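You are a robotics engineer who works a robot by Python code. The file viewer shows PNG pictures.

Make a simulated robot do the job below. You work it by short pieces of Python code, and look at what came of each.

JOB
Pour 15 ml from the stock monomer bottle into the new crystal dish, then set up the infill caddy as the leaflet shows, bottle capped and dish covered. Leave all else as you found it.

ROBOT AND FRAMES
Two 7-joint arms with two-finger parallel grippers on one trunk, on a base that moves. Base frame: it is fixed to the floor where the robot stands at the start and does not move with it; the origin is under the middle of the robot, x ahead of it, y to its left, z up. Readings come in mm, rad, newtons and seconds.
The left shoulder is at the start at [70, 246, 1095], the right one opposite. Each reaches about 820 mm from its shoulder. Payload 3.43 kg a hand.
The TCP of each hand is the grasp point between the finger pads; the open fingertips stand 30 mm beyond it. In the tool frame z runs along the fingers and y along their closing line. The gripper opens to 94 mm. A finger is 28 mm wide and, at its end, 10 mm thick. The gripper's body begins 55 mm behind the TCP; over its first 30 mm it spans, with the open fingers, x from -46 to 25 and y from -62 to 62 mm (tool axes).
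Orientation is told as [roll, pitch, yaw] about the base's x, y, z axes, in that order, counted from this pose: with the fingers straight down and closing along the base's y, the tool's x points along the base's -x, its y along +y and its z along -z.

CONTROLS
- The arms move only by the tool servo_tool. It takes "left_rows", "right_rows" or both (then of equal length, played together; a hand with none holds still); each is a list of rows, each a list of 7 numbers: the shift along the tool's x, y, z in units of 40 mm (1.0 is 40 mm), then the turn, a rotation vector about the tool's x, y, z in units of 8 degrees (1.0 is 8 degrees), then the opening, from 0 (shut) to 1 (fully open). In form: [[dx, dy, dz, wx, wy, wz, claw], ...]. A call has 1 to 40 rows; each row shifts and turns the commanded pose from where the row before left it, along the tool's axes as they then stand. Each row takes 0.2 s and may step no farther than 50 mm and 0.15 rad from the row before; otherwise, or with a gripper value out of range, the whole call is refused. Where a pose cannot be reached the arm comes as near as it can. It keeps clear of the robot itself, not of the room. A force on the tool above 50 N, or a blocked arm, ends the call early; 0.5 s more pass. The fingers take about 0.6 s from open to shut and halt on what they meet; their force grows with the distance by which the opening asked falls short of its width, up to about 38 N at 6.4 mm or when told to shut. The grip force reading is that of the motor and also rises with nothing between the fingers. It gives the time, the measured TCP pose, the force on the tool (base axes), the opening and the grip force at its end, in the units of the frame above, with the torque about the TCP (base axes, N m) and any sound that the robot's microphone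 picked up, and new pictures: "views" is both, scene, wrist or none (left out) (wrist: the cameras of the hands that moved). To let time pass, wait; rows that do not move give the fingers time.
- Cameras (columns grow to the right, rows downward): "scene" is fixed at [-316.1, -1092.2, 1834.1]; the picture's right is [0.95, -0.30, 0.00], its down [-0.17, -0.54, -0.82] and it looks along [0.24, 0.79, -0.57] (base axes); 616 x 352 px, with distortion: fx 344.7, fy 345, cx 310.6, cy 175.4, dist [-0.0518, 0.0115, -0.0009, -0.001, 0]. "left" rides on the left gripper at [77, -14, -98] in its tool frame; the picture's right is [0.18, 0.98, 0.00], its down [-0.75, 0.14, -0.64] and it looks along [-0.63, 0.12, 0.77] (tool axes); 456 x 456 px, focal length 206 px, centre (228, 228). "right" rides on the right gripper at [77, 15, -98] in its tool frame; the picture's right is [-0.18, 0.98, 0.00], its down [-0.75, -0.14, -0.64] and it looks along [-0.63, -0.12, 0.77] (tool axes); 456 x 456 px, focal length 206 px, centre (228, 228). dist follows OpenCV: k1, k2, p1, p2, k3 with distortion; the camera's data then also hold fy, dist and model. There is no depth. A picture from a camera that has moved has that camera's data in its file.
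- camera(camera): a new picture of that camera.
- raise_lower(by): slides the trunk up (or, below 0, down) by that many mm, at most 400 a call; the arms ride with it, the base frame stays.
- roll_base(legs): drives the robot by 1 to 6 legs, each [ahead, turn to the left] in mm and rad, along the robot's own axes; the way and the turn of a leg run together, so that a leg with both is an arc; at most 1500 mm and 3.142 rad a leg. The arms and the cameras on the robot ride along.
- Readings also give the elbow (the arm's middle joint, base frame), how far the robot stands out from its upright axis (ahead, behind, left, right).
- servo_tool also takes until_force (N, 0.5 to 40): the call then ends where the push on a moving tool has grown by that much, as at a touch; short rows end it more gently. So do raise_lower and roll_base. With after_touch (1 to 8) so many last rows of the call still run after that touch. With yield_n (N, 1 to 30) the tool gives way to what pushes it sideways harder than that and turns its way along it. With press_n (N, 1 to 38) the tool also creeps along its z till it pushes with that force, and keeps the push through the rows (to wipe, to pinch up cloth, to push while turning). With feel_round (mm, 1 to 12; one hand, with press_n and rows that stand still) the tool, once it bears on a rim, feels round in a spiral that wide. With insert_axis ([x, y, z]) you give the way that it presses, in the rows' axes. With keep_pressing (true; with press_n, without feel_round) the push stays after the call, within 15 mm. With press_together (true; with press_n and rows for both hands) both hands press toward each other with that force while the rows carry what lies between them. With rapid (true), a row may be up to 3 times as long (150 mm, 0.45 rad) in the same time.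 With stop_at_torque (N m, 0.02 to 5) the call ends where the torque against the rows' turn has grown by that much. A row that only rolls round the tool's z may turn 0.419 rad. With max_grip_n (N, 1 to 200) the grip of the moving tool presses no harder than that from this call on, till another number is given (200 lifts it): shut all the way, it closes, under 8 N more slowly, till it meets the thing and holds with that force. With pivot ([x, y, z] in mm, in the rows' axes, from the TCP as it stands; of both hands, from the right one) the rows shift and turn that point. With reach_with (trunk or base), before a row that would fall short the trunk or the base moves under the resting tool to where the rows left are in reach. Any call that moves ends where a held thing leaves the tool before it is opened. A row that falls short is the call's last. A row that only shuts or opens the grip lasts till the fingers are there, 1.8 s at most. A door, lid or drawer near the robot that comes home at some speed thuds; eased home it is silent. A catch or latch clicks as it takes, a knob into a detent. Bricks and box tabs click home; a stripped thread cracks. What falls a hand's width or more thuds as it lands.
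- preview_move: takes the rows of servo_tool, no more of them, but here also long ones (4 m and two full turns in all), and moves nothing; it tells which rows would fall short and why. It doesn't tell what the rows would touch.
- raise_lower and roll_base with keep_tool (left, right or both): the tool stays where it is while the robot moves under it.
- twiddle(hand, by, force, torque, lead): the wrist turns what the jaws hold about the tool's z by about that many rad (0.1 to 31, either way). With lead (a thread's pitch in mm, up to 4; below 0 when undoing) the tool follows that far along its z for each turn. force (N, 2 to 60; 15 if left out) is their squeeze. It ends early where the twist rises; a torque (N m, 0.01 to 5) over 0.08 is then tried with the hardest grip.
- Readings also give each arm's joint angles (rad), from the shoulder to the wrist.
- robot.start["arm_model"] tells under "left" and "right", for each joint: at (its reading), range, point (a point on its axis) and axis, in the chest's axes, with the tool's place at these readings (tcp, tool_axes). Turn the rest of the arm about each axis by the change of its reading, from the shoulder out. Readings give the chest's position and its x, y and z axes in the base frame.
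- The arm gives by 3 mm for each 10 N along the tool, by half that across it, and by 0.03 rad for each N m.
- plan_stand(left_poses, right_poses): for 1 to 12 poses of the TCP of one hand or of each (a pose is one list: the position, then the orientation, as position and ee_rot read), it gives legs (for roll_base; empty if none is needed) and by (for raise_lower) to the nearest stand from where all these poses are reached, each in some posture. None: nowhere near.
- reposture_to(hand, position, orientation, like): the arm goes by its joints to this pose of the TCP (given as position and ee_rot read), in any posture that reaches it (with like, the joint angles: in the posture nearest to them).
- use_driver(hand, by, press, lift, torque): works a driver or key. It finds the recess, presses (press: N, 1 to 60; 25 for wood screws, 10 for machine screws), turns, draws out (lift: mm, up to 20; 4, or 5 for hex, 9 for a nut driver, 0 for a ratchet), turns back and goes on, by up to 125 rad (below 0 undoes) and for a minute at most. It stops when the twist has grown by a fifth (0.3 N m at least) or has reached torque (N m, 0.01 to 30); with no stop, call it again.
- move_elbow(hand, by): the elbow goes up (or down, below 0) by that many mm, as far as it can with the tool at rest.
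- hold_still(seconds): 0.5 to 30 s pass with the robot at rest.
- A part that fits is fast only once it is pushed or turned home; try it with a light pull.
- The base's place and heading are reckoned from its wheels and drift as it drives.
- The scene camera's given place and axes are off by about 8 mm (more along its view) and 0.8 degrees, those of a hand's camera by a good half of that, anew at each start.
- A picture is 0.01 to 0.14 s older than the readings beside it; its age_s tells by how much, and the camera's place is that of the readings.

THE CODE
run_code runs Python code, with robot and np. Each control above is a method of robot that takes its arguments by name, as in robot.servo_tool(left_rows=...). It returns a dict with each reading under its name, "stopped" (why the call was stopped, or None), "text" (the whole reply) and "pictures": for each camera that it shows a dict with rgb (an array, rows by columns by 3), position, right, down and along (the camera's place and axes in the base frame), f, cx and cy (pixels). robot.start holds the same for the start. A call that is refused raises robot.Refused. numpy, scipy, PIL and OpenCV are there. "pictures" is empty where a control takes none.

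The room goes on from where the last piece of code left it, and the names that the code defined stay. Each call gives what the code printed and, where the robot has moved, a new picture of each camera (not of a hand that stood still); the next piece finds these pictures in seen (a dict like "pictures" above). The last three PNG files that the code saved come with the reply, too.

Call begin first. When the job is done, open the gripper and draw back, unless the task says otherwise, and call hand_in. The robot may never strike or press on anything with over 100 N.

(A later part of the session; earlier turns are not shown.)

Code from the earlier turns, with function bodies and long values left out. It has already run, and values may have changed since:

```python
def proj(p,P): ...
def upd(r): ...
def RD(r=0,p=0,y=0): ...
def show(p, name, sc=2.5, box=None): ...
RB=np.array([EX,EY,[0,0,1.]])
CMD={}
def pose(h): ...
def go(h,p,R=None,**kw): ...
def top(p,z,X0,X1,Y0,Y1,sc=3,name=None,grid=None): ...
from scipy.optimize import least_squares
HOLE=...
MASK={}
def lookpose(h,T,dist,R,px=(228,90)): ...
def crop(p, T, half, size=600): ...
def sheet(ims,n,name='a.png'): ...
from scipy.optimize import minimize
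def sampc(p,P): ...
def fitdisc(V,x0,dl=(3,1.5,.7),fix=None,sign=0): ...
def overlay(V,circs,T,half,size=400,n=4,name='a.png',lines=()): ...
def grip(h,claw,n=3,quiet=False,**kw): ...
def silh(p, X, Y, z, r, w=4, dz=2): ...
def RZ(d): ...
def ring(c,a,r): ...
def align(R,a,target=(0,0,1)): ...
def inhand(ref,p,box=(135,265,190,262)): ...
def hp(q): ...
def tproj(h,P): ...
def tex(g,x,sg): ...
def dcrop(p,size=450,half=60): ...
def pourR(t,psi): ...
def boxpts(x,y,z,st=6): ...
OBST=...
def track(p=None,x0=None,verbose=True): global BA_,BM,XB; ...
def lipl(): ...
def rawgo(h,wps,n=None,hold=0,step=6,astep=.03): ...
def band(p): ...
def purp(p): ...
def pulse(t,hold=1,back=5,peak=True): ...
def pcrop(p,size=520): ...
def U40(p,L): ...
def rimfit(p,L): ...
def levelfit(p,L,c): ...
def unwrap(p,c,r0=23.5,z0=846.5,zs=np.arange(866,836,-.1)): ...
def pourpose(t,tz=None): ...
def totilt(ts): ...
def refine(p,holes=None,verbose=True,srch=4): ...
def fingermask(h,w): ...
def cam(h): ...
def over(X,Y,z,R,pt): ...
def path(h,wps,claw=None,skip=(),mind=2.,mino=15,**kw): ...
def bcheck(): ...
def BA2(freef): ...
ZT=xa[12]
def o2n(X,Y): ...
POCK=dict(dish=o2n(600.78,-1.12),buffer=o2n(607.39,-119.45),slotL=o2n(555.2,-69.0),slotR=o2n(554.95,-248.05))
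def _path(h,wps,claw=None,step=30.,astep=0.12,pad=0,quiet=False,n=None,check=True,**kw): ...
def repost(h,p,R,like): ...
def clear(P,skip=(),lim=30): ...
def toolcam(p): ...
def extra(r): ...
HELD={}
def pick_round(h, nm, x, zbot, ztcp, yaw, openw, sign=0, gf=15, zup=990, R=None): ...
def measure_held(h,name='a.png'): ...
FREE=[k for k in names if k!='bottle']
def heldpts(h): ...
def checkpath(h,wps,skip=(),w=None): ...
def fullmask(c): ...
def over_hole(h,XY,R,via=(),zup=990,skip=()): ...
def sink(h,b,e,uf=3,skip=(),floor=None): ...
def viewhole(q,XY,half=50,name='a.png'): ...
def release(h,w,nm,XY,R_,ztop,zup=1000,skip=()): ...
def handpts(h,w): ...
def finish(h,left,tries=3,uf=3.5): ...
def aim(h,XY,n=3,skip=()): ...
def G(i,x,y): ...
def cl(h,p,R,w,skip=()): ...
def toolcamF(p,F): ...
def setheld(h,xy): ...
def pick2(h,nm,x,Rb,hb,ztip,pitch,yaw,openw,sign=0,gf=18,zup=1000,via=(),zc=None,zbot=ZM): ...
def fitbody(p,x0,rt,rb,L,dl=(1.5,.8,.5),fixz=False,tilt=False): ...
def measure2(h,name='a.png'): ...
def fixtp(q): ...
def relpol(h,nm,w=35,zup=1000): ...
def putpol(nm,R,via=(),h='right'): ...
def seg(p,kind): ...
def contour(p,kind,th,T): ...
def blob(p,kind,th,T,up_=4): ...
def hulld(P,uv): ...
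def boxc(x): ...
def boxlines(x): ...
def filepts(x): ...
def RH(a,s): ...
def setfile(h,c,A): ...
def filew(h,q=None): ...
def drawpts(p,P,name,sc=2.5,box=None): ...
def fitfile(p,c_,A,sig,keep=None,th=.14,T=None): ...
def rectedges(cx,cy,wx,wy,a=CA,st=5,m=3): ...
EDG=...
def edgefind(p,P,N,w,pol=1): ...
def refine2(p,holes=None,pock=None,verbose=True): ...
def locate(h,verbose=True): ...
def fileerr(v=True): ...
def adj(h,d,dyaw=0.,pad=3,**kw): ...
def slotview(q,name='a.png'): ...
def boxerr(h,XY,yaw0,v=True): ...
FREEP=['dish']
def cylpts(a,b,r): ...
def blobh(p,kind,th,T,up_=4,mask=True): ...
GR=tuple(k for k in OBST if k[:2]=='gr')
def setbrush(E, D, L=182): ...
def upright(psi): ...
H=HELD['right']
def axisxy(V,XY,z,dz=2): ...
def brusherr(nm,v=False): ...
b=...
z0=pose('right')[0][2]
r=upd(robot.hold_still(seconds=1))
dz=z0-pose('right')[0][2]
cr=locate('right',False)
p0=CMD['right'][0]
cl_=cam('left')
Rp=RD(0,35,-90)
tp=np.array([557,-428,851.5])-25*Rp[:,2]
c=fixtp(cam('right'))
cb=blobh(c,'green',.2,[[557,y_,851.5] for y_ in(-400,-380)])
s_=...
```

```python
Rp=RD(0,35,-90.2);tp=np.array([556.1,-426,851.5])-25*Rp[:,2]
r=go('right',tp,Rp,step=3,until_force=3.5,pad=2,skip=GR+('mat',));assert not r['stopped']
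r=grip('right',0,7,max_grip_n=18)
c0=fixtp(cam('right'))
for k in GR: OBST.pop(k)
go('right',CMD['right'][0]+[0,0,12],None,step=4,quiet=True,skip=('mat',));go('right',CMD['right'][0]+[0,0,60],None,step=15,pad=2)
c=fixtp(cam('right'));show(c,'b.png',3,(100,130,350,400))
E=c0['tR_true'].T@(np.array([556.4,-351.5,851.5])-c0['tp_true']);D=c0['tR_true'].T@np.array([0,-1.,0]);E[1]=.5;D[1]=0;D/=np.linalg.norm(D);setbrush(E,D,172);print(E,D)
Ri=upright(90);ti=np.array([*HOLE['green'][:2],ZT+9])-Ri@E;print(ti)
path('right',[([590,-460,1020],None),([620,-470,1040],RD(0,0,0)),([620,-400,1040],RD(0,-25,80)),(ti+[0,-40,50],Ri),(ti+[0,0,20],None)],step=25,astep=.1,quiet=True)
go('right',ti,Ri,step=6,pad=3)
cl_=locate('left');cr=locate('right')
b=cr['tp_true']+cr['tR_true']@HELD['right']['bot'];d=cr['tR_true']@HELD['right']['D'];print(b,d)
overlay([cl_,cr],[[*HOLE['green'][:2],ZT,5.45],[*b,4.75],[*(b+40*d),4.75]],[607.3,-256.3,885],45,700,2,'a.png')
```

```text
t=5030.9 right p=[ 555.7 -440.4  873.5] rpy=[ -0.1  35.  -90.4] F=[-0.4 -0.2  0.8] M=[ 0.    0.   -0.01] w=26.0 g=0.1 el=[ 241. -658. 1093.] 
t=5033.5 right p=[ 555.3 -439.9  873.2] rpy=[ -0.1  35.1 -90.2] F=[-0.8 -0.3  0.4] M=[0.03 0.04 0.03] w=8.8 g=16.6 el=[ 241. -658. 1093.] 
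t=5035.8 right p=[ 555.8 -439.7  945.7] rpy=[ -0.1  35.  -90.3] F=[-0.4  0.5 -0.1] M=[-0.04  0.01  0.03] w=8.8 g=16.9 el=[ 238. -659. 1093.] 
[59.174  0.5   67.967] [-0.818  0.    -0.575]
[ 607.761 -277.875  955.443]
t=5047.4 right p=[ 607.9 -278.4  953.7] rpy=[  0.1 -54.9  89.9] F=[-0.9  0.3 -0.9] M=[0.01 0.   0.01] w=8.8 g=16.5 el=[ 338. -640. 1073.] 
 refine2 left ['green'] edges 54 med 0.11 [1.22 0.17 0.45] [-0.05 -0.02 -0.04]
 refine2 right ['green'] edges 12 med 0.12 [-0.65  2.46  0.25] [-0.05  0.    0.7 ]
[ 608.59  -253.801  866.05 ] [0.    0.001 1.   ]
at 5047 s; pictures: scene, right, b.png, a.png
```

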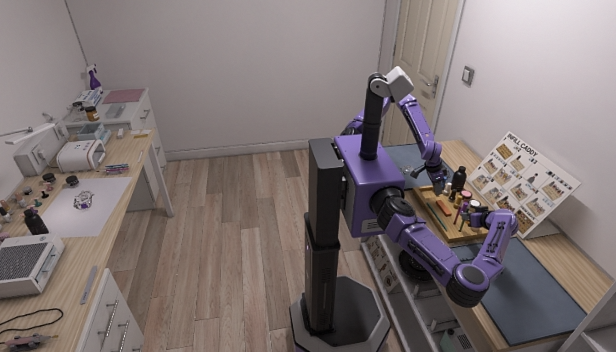

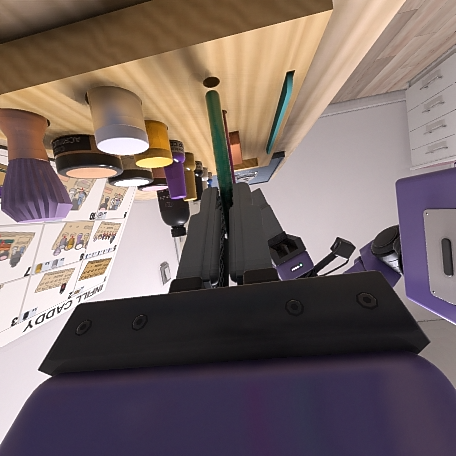

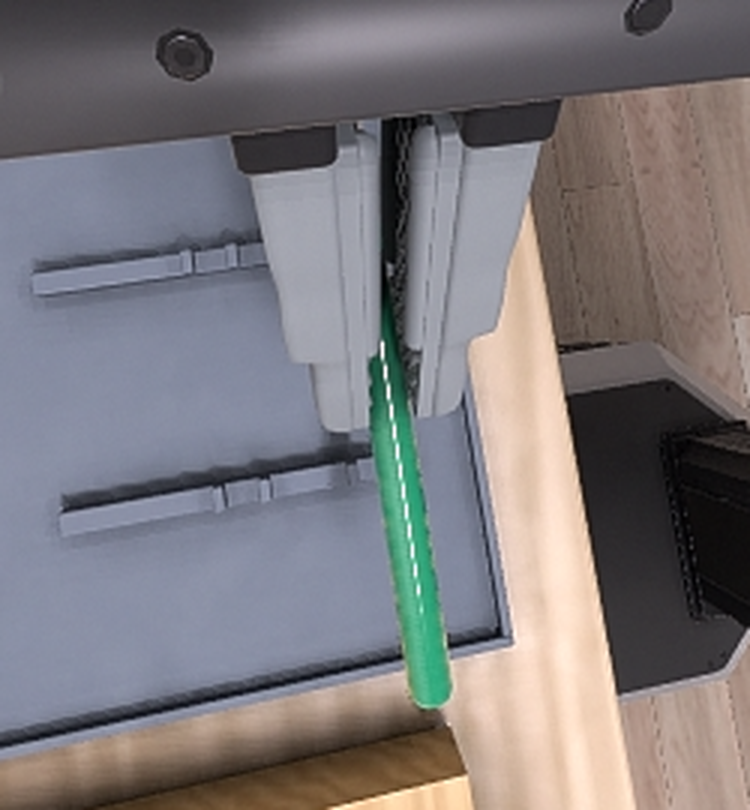

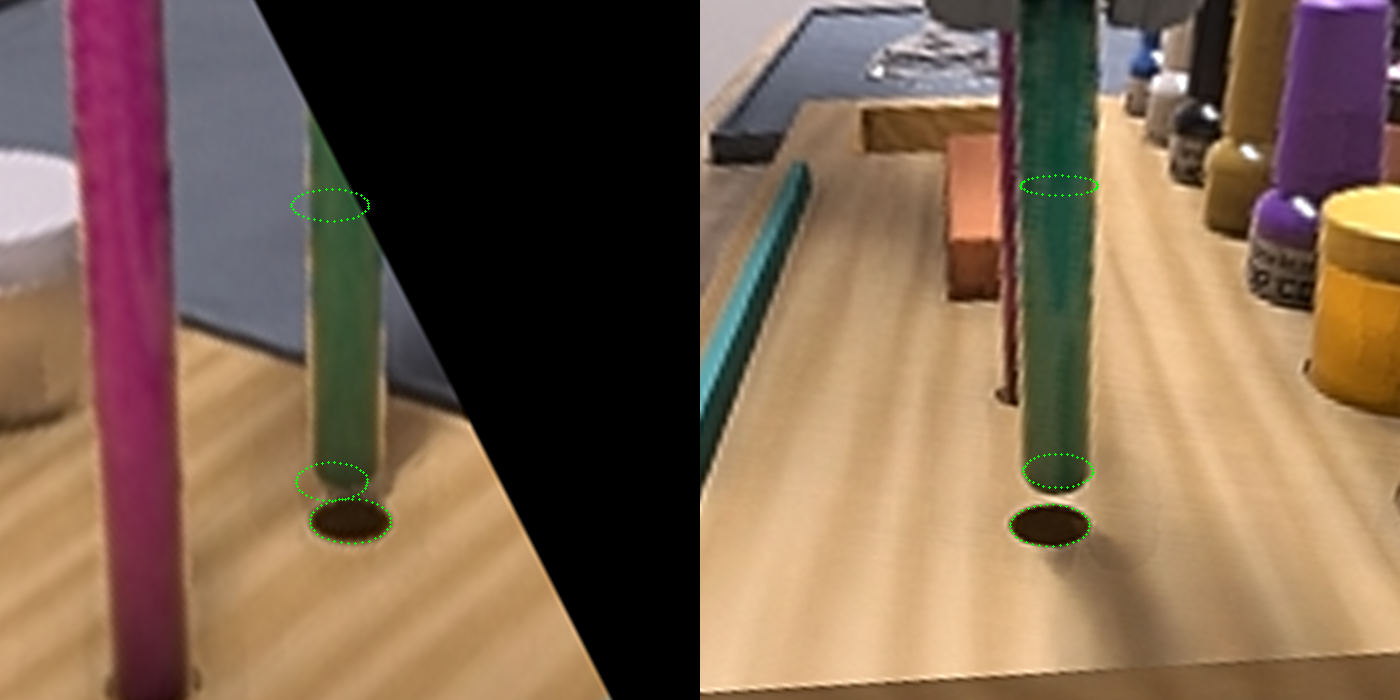

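```python
def brusherr(nm,v=False):
    cl_=locate('left',v);c=cam('right');MASK['right']=fullmask(c);cr=fixtp(refine2(c,[nm],[],v));H=HELD['right'];b=cr['tp_true']+cr['tR_true']@H['bot'];d=cr['tR_true']@H['D']
    Z=np.array([7,10,13,16,19,22,25.]);M=[axisxy([cl_,cr],b+d*s,b[2]+s) for s in Z];P=np.array([m[0] for m in M])
    b0=np.median(P-Z[:,None]*d[:2],0)
    print('  model',b.round(2),'seen',b0.round(2),'spread',P.std(0).round(2),'r',np.median([m[1] for m in M],0),'err',(HOLE[nm][:2]-b0).round(2))
    return cl_,cr,np.r_[b0,b[2]],d
cl_,cr,b,sl=brusherr('green',True)
adj('right',[*(HOLE['green'][:2]-b[:2]),ZT+3-b[2]],step=3)
for i in range(3):
    cl_,cr,b,sl=brusherr('green');e=HOLE['green'][:2]-b[:2]
    if np.linalg.norm(e)<.45 or i==2: break
    adj('right',[*(e*.7),0])
overlay([cl_,cr],[[*HOLE['green'][:2],ZT,5.45],[*b,4.75]],[607.3,-256.3,870],25,600,2,'a.png')
```

```text
refine2 left ['green'] edges 54 med 0.10 [1.22 0.18 0.44] [-0.05 -0.02 -0.04]
 refine2 right ['green'] edges 0 med 0.10 [-0.94  0.93  1.06] [0.01 0.01 0.  ]
  model [ 608.55 -255.26  866.88] seen [ 607.68 -256.19] spread [0.43 0.82] r [4.35 4.85] err [-0.42 -0.06]
  model [ 607.53 -255.39  863.15] seen [ 606.78 -256.12] spread [0.33 0.49] r [4.2  4.75] err [ 0.48 -0.14]
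  model [ 607.79 -255.64  863.07] seen [ 607.01 -256.22] spread [0.37 0.5 ] r [4.2  4.75] err [ 0.25 -0.04]
at 5049 s; pictures: scene, right, a.png
```

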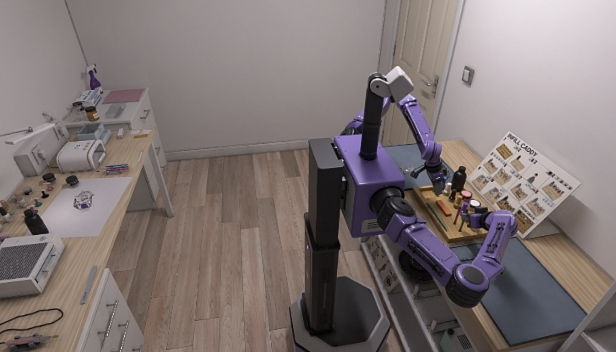

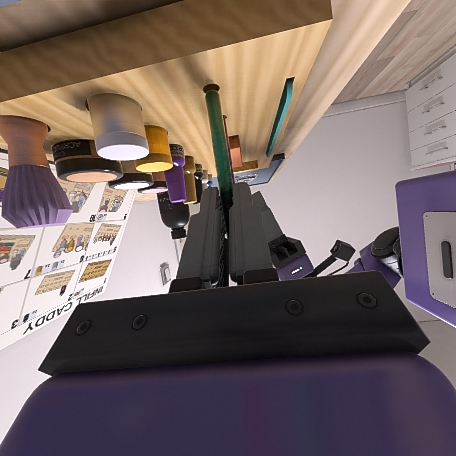

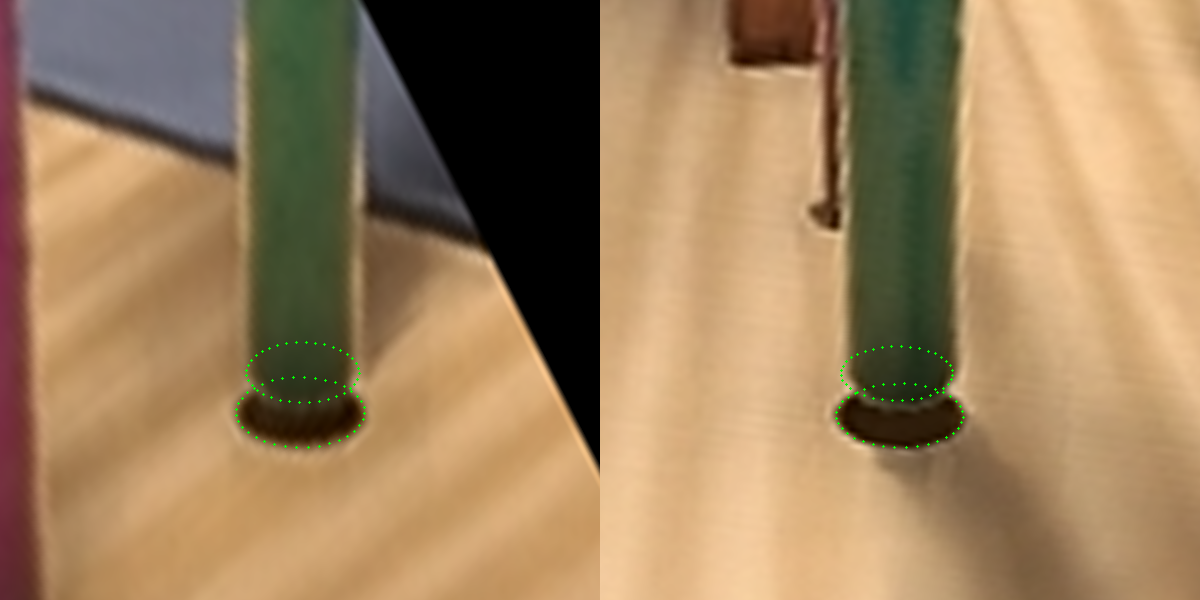

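```python
z0=pose('right')[0][2]
adj('right',[0,0,-9],pad=0,step=1,until_force=2.5)
r=upd(robot.hold_still(seconds=1));dz=z0-pose('right')[0][2];print(dz,RB@r['right_mean force'])
if dz>6.5:
    left=sink('right',b-[0,0,dz],np.array([0,0.]),uf=3)
cl_=locate('left',False);cr=fixtp(cam('right'));print(cr['tp_true']+cr['tR_true']@HELD['right']['bot'])
overlay([cl_,cr],[[*HOLE['green'][:2],ZT,5.45]],[607.4,-256,885],45,600,2,'a.png')
```

```text
9.200000000000045 [0.077 0.11  0.   ]
t=5055.8 right p=[ 606.3 -279.4  927.8] rpy=[  0.1 -55.   90. ] F=[0.7 0.3 1.4] M=[ 0.03 -0.01  0.  ] w=8.8 g=16.0 el=[ 341. -637. 1067.] STOP: stopped in row 12 (right hand): the force on the tool changed by as much as was asked; the commanded pose now lies on the row's line, as far along as the tool got
  sank 13.6 of 15.9 F [0.3 0.1 0.8]
[ 606.092 -257.441  838.599]
at 5057 s; pictures: scene, right, a.png
```

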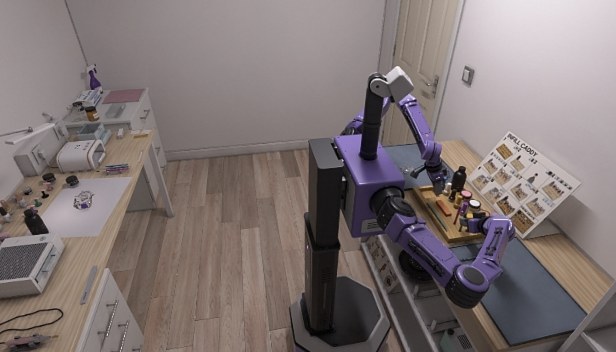

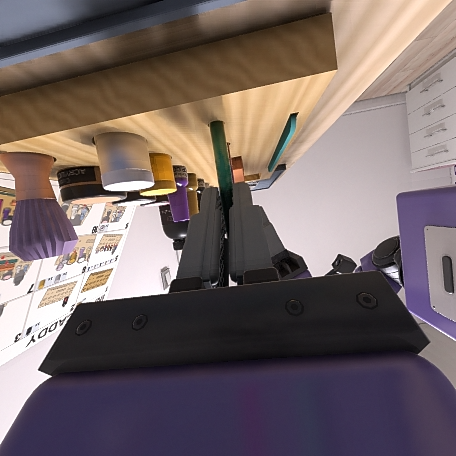

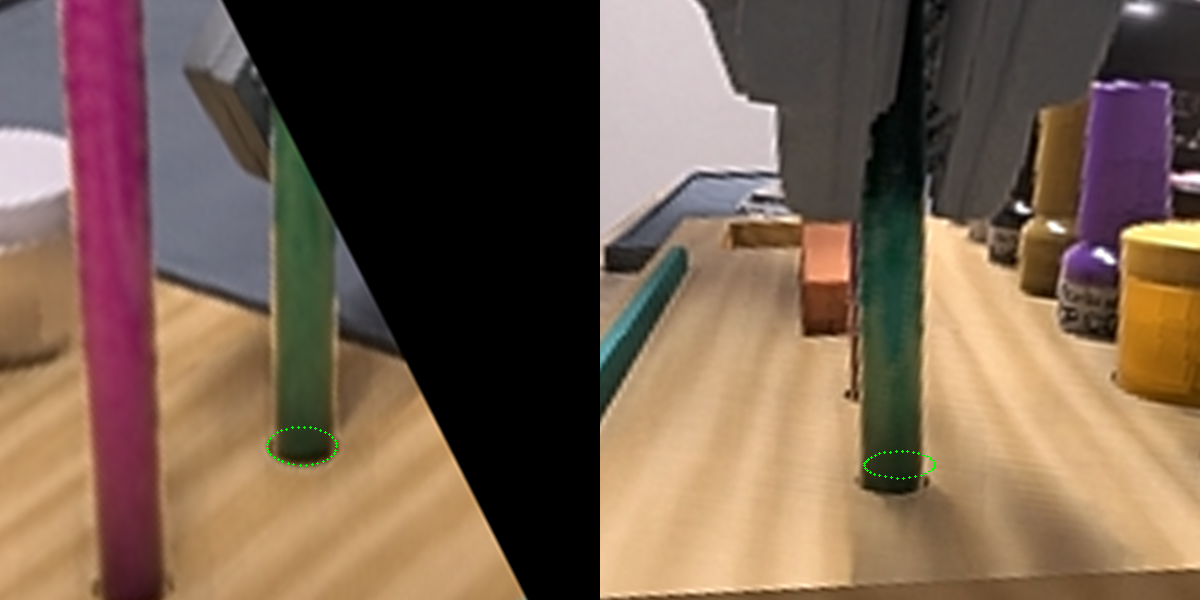

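```python
z0=pose('right')[0][2]
adj('right',[0,0,-4],pad=0,step=.8,until_force=3)
r=upd(robot.hold_still(seconds=1));print(z0-pose('right')[0][2],RB@r['right_mean force'])
grip('right',28/94,6,quiet=True);HELD.pop('right')
p0=CMD['right'][0]
path('right',[(p0+[0,-40,15],None),(p0+[0,-100,70],None)],step=12,pad=1,quiet=True)
FREE.remove('green');OBST['green']=(*HOLE['green'][:2],18,1010)
cr=cam('right');show(cr,'b.png',2)
path('right',[([620,-430,1040],RD(0,-25,80)),([600,-480,1060],RD(0,0,20))],claw=1,pad=1)
```

```text
t=5058.1 right p=[ 606.3 -279.6  927.8] rpy=[  0.2 -55.   89.9] F=[-0.2  0.2  0.8] M=[ 0.05 -0.    0.01] w=8.8 g=16.9 el=[ 341. -637. 1067.] STOP: stopped in row 4 (right hand): the force on the tool changed by as much as was asked; the commanded pose now lies on the row's line, as far along as the tool got
0.0 [-0.152  0.173  0.98 ]
t=5067.1 right p=[ 599.4 -479.  1058.9] rpy=[ 0.  -0.2 19.7] F=[ 0.   0.5 -0.5] M=[ 0.   -0.01  0.  ] w=94.0 g=0.1 el=[ 332. -645. 1123.]
at 5067 s; pictures: scene, right, b.png
```

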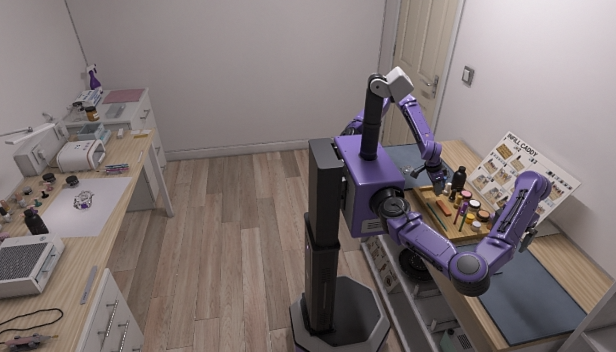

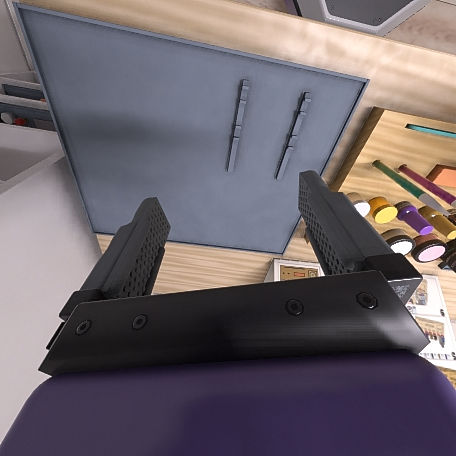

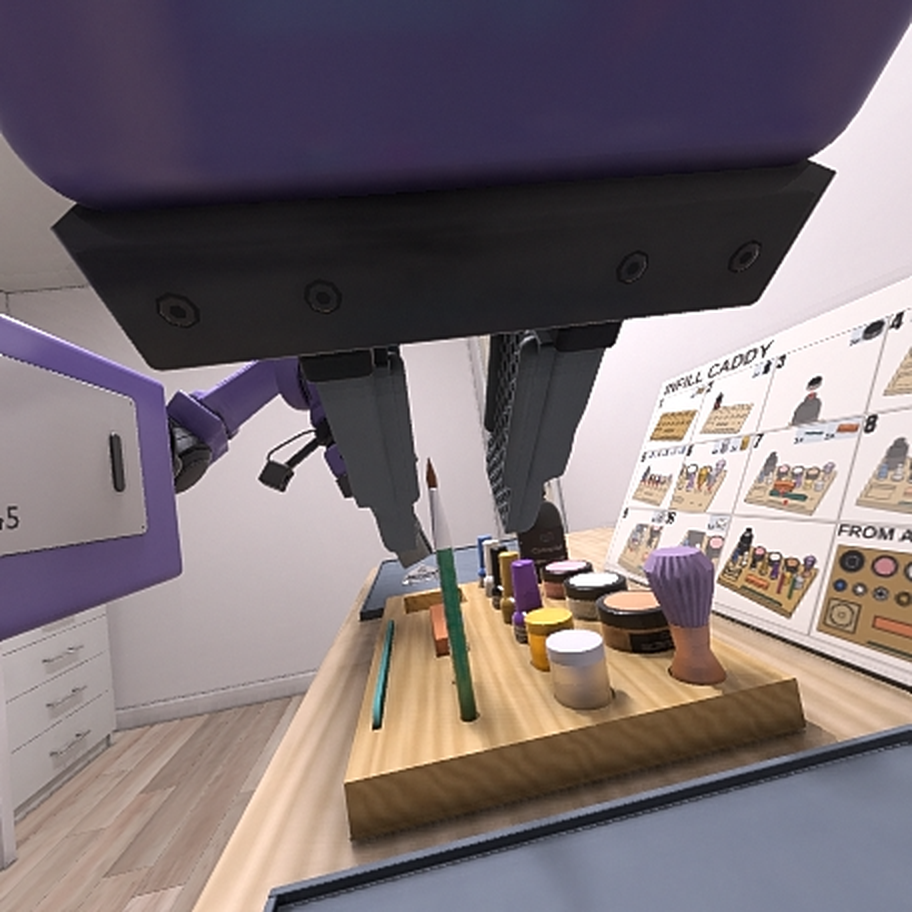

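```python
go('left',[580,-60,1030],None,quiet=True,skip=('mag',))
DV=[]
for T,R,dist,px in [((725,121,870),RD(0,10,-17),190,(228,70)),((725,121,870),RD(0,-30,-17),190,(228,100)),((725,121,870),RD(0,-20,-107),190,(228,100)),((725,121,870),RD(0,-20,-62),190,(228,100))]:
    p,_=lookpose('left',T,dist,R,px);print(p.round(0),cl('left',p,R,94))
    p0=CMD['left'][0];zs=max(p0[2],p[2],1010)
    path('left',[([*p0[:2],zs],None),([*p[:2],zs],R),(p,R)],claw=1,pad=3,quiet=True);DV.append(fixtp(cam('left')))
sheet([crop(p,[725,121,862],60,600) for p in DV],2,'a.png')
sheet([top(p,877,670,780,66,176,6,grid=10) for p in DV],2,'b.png')
```

```text
[805. 105. 958.] {}
[718. 128. 979.] {}
[727. 110. 979.] {}
[734. 115. 979.] {}
at 5083 s; pictures: scene, left, a.png, b.png
```

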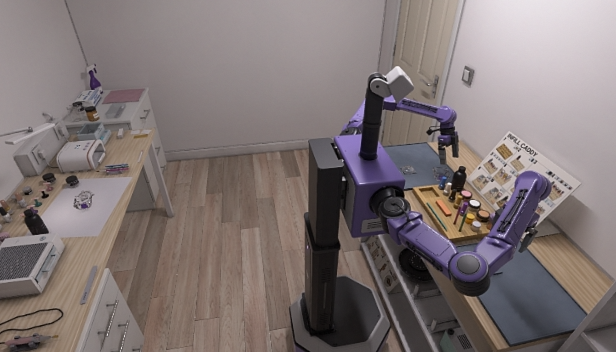

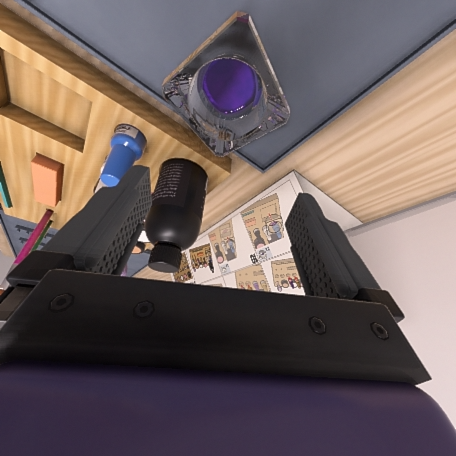

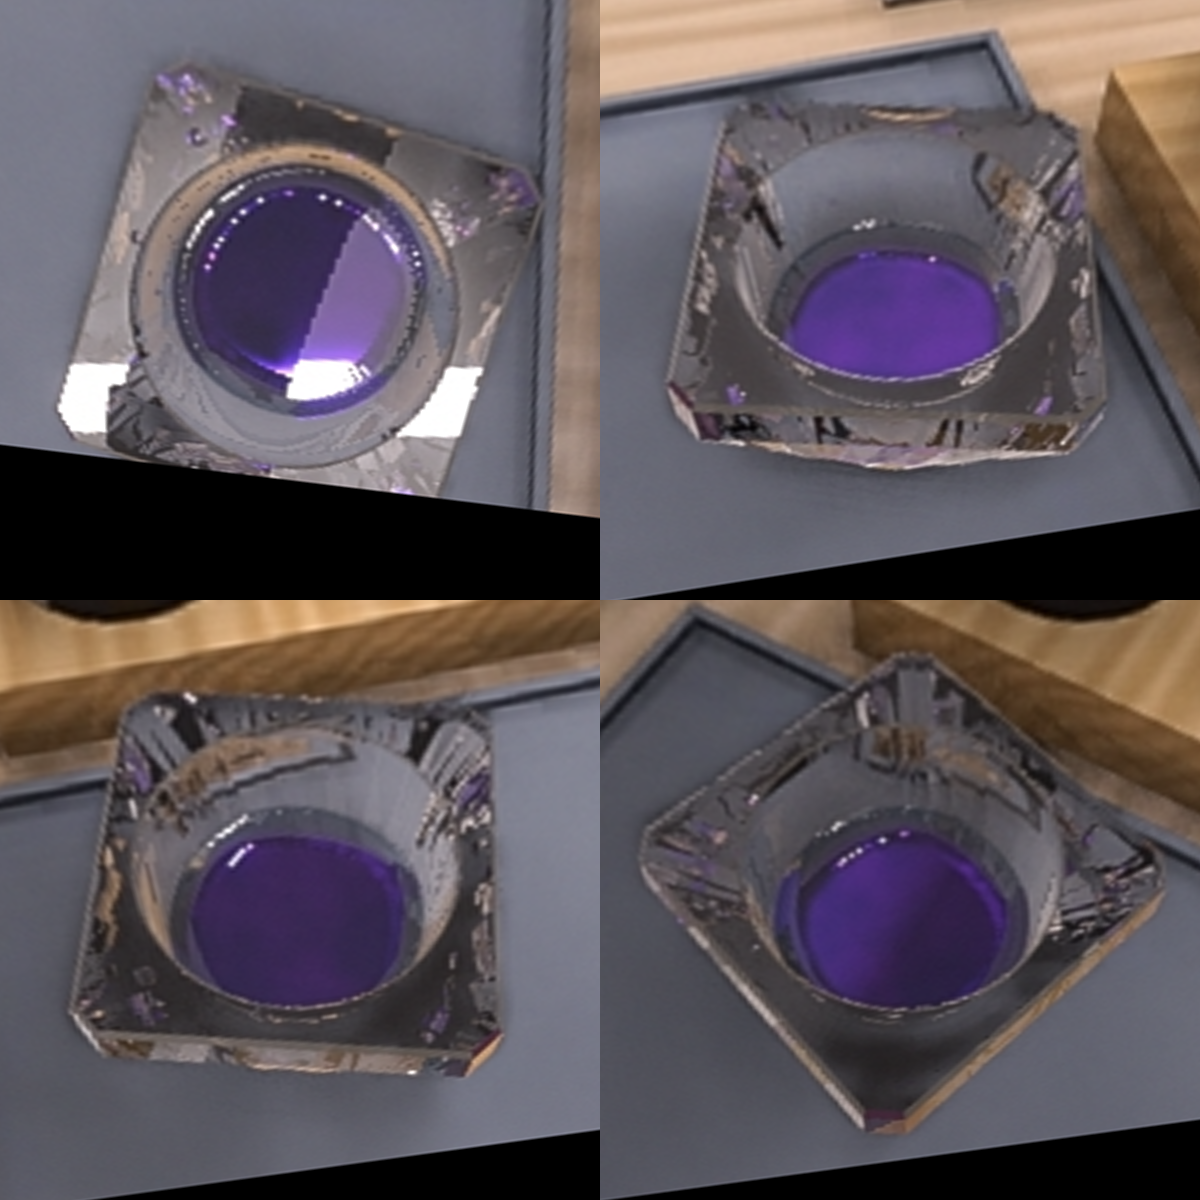

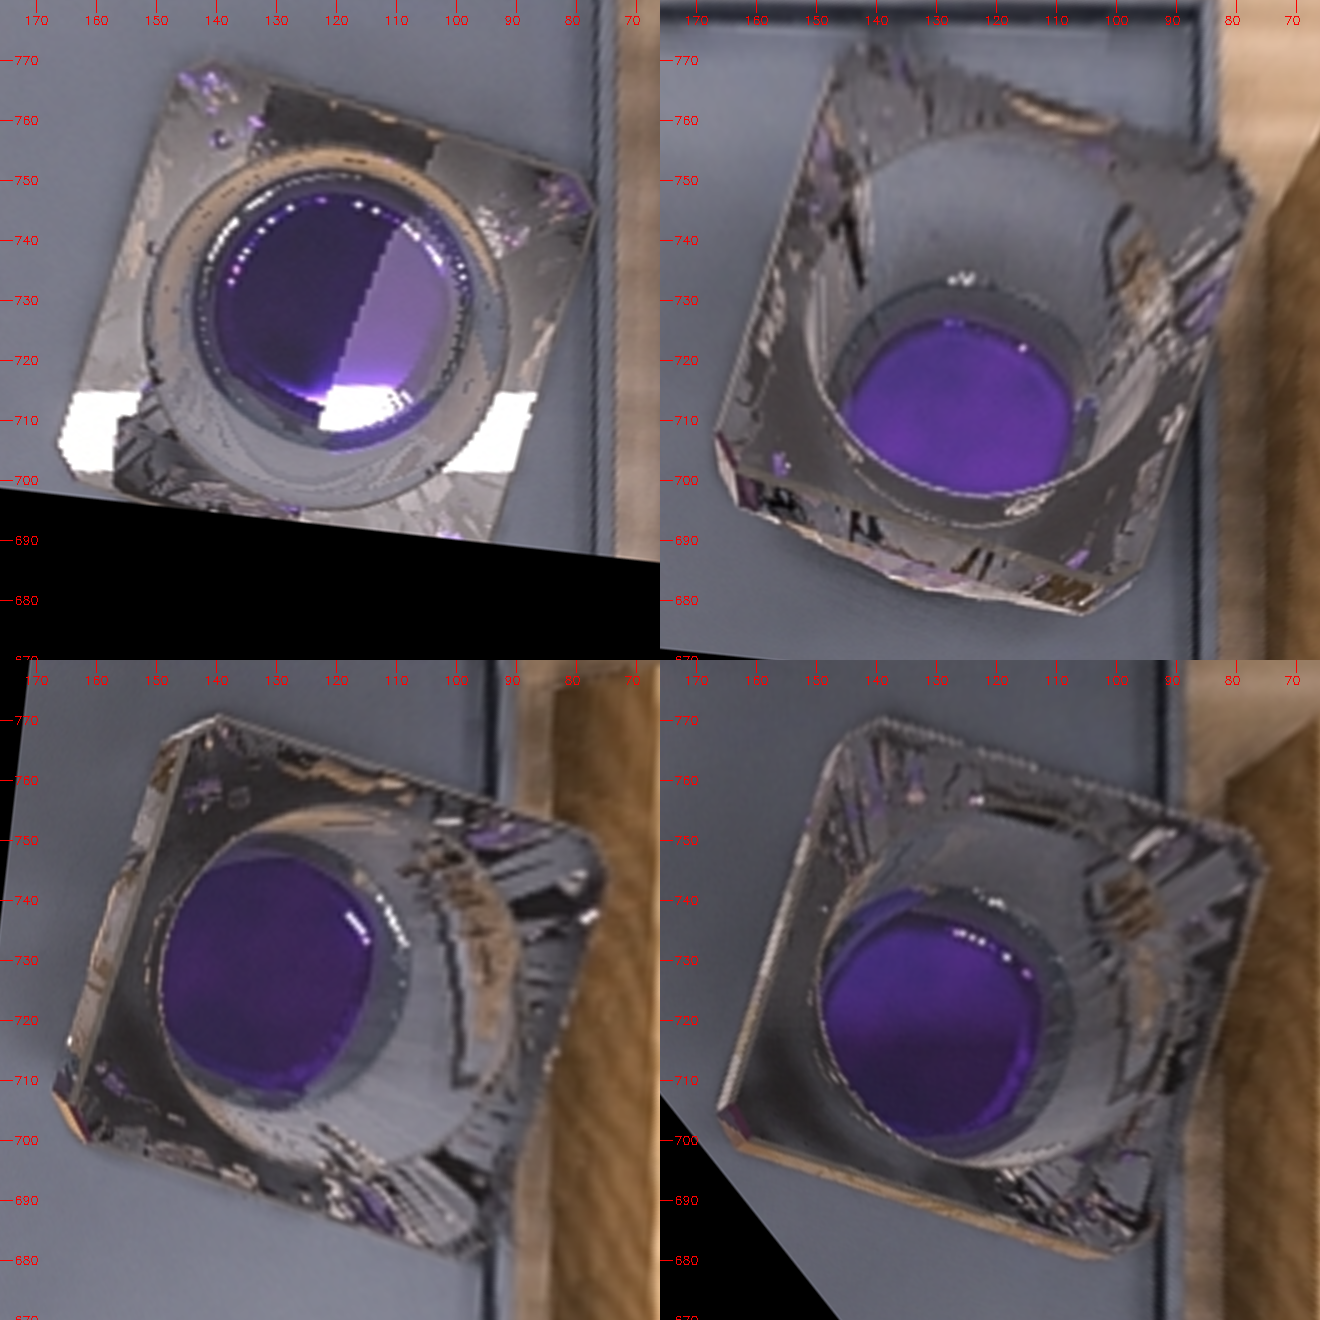

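```python
MASK['left']=fingermask('left',94)
for p in DV: p.pop('fl',None)
xd,s_=fitdisc(DV,[725.5,121,879,30.5],dl=(1.5,.8,.5));print(xd,s_)
def octo(X,Y,a,S,z,ch=4.5):
    h=S/2;P=np.array([[h,h-ch],[h-ch,h],[-h+ch,h],[-h,h-ch],[-h,-h+ch],[-h+ch,-h],[h-ch,-h],[h,-h+ch],[h,h-ch]]);return np.c_[P@RZ(a)[:2,:2].T+[X,Y],np.full(9,z)]
def sqedges(X,Y,a,S,z,m=7):
    P,N=rectedges(X,Y,S,S,a,st=2,m=m);P[:,2]=z;return P,N
def fitsq(V,x0,free=(0,1,2,3,4),dl=(1.2,.7,.5)):
    x=np.array(x0,float);free=list(free)
    for d in dl:
        def f(y):
            z=x.copy();z[free]=y;P,N=sqedges(*z);return -np.nanmean([np.sqrt(np.linalg.norm(sampc(p,P-N*d)-sampc(p,P+N*d),axis=1)+4) for p in V])
        y=x[free];s_=minimize(f,y,method='Nelder-Mead',options=dict(initial_simplex=np.vstack([y,y+np.eye(len(y))*d]),xatol=.05,fatol=1e-3));x[free]=s_.x
    return x.round(2),round(-s_.fun,2)
xs,s_=fitsq(DV,[xd[0],xd[1],-17.5,71,xd[2]]);print(xs,s_)
overlay(DV,[xd],[725,121,862],60,600,2,'a.png',[octo(*xs)])
```

```text
[725.7  121.65 880.61  29.78] 6.76
[725.66 121.62 -17.36  72.07 880.06] 6.58
at 5083 s; pictures: a.png
```

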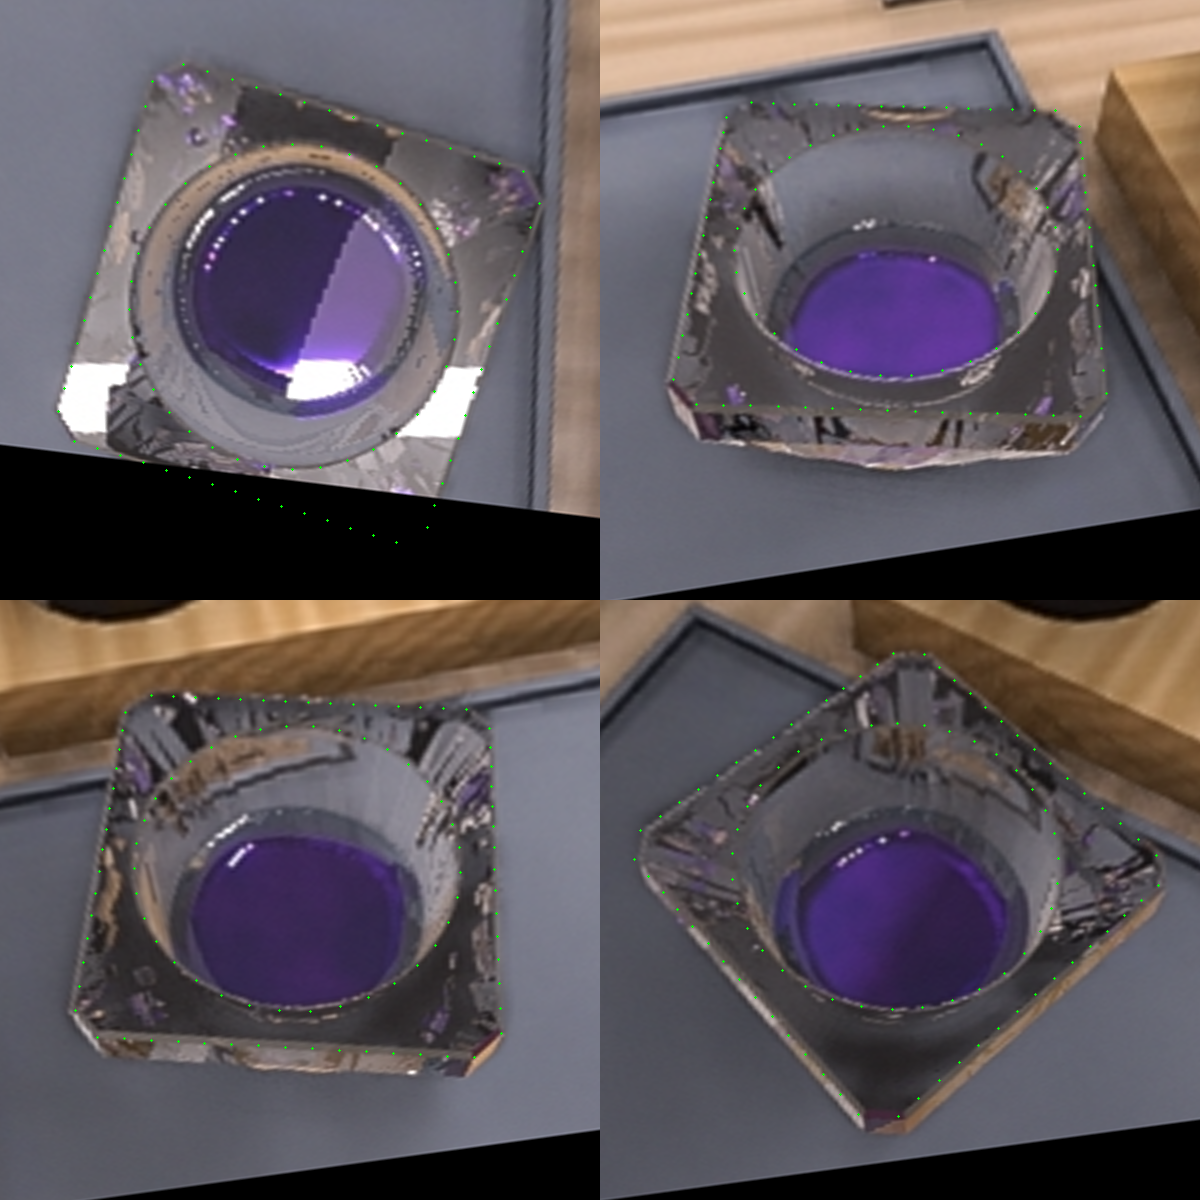

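```python
Rd=RD(0,0,-17.4);OBST['dish']=(725.7,121.6,47,881)
path('left',[([725.7,121.6,1000],Rd),([725.7,121.6,925],None)],claw=90/94,pad=3,quiet=True)
c=fixtp(cam('left'));y,s_=fitsq([c],[725.7,121.6,-17.4,72,880.2],free=(0,1,2));y2,s2=fitdisc([c],xd,dl=(1.2,.6),fix=(2,3));print(y,s_,y2,c['tp_true'])
overlay([c],[y2],[725,121,862],60,600,1,'b.png',[octo(*y)])
assert np.hypot(y[0]-725.7,y[1]-121.6)<3
r=go('left',[y[0],y[1],893.5],Rd,step=4,until_force=4,pad=2,skip=('dish',))
c=fixtp(cam('left'));show(c,'a.png',3,(80,150,380,400))
r=upd(robot.hold_still(seconds=2));F0d=RB@r['left_mean force'];print(F0d)
```

```text
[724.99 120.47 -17.33  72.   880.2 ] 6.61 [724.15 120.72 880.61  29.78] [725.789 121.684 925.102]
t=5087.7 left p=[723.9 120.3 892. ] rpy=[ -0.1  -0.2 -17.5] F=[ 0.1  0.3 -0.1] M=[-0.01 -0.02  0.02] w=90.2 g=0.1 el=[ 462.  303. 1196.] 
[0.045 0.207 0.01 ]
at 5090 s; pictures: scene, left, b.png, a.png
```

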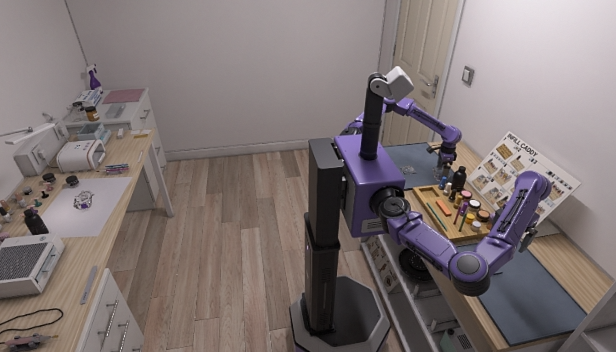

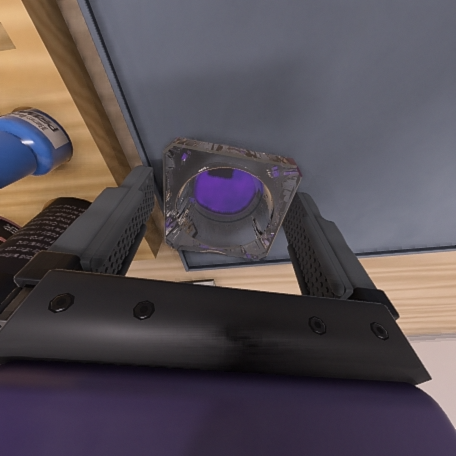

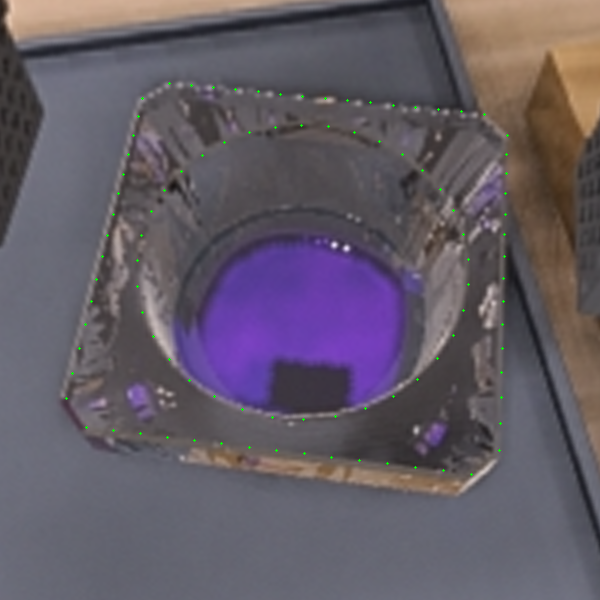

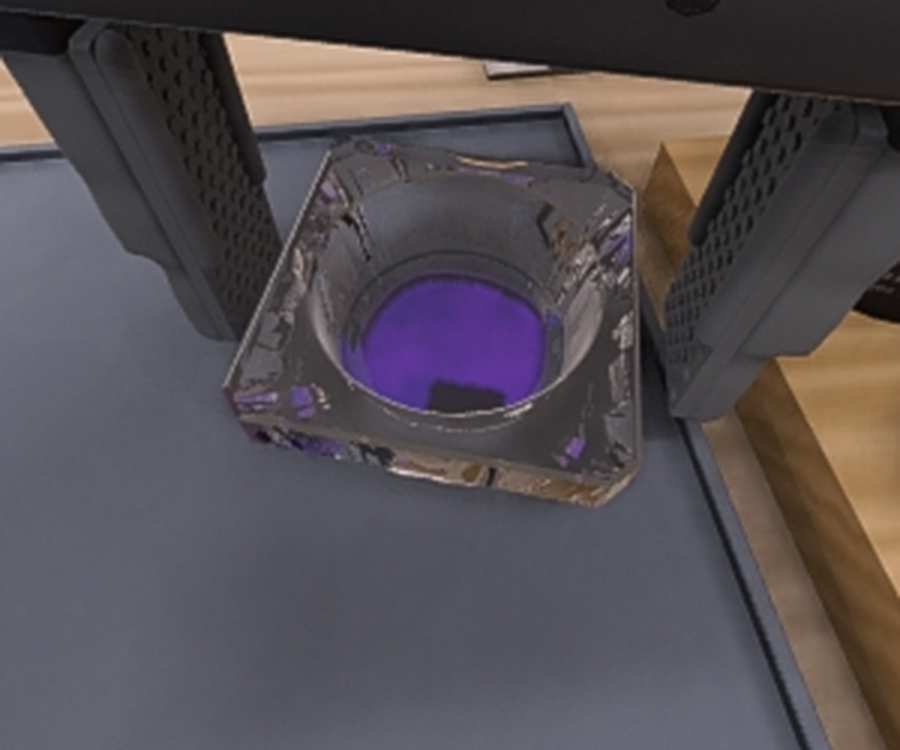

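```python
y,s_=fitsq([c],[725,120.5,-17.4,72,880.2],free=(0,1,2));print(y,c['tR_true'].T@(np.r_[y[:2],880.2]-c['tp_true']))
r=grip('left',0,8,max_grip_n=24)
c0=fixtp(cam('left'));OBST.pop('dish')
go('left',CMD['left'][0]+[0,0,12],None,step=2,pad=3)
r=upd(robot.hold_still(seconds=2));print(RB@r['left_mean force']-F0d,RB@r['left_moment'])
c=fixtp(cam('left'));tc=toolcamF(c,RD(0,0,0));zt=c0['tp_true'][2]
yh,s_=fitsq([tc],[1,0,0,72,880.2-zt],free=(0,1,2));yh2,s2=fitdisc([tc],[yh[0],yh[1],880.6-zt,29.78],dl=(1.2,.6),fix=(2,3));print(yh,s_,yh2,zt)
tc0=toolcamF(c0,RD(0,0,0));overlay([tc0,tc],[yh2],[0,0,-25],60,700,2,'a.png',[octo(*yh)])
```

```text
[723.03 121.26 -16.08  72.   880.2 ] [ 0.671  0.703 11.739]
t=5092.0 left p=[724.3 120.2 892.4] rpy=[ -0.1  -0.2 -17.5] F=[ 0.  -0.2  0.4] M=[ 0.02 -0.02 -0.01] w=73.6 g=22.1 el=[ 462.  303. 1196.] 
t=5093.9 left p=[725.7 119.7 905.4] rpy=[ -0.1  -0.2 -17.5] F=[ 0.2  0.5 -2.3] M=[ 0.02 -0.03 -0.02] w=73.6 g=22.2 el=[ 461.  299. 1200.] 
[-0.053 -0.228 -2.4  ] [ 0.001 -0.01  -0.02 ]
[ -0.41   0.65  -0.01  72.   -12.25] 7.02 [  0.78   0.55 -11.85  29.78] 892.4490713150205
at 5096 s; pictures: scene, left, a.png
```

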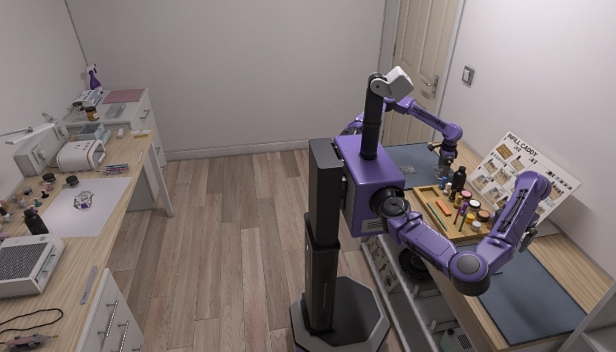

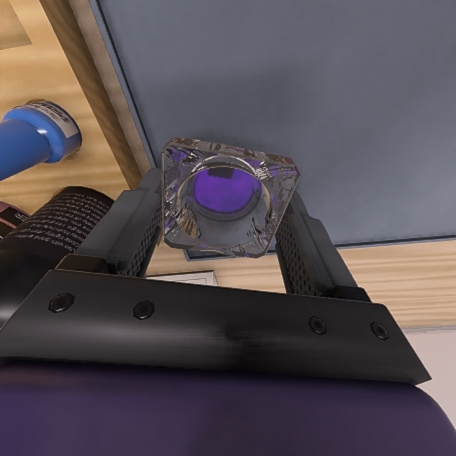

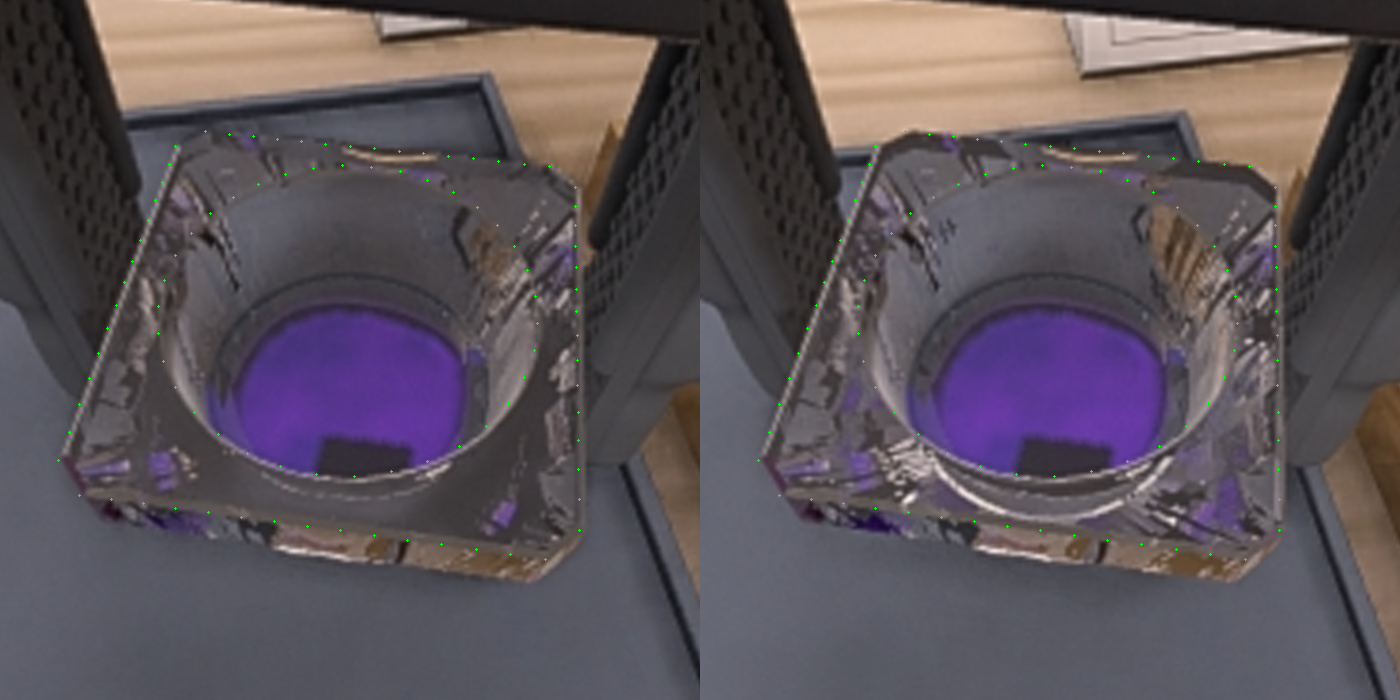

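```python
F0=RD(0,0,0);zb=837.5-zt;ztp=880.3-zt
pts=np.vstack([np.vstack([np.linspace(a,b_,8) for a,b_ in zip(o[:-1],o[1:])]) for o in [octo(.2,.6,0,S,z) for S,z in((74.6,ztp),(74.6,ztp-11),(71,zb+21),(60,zb+8),(50,zb))]])
HELD['left']=dict(nm='dish',bot=F0.T@np.array([.2,.6,zb]),ax=F0.T@np.array([1.,0,0]),pts=pts@F0)
PD=POCK['dish'];R=RD(0,0,-.16);t=np.array([*PD,ZT+4])-R@HELD['left']['bot'];print(t)
p0=CMD['left'][0];zc=t[2]+22
go('left',[*p0[:2],zc],None,step=5,quiet=True)
go('left',[615,115,zc],R,step=7,astep=.03,quiet=True,pad=1)
go('left',[t[0],t[1],zc],R,step=7,quiet=True,pad=3)
q,b,yw=boxerr('left',PD,-.16)
drawpts(q,np.vstack([EDG[k][0] for k in FREEP]),'a.png',3,(80,170,380,456));
```

```text
[600.718  -0.346 917.906]
 refine2 left [] edges 18 med 0.03 [ 0.94  0.1  -0.44] [-0.   -0.01  0.  ]
  bottom [602.24  -0.85 886.56] err [-1.32  1.1 ] yaw err -0.10
at 5106 s; pictures: scene, left, a.png
```

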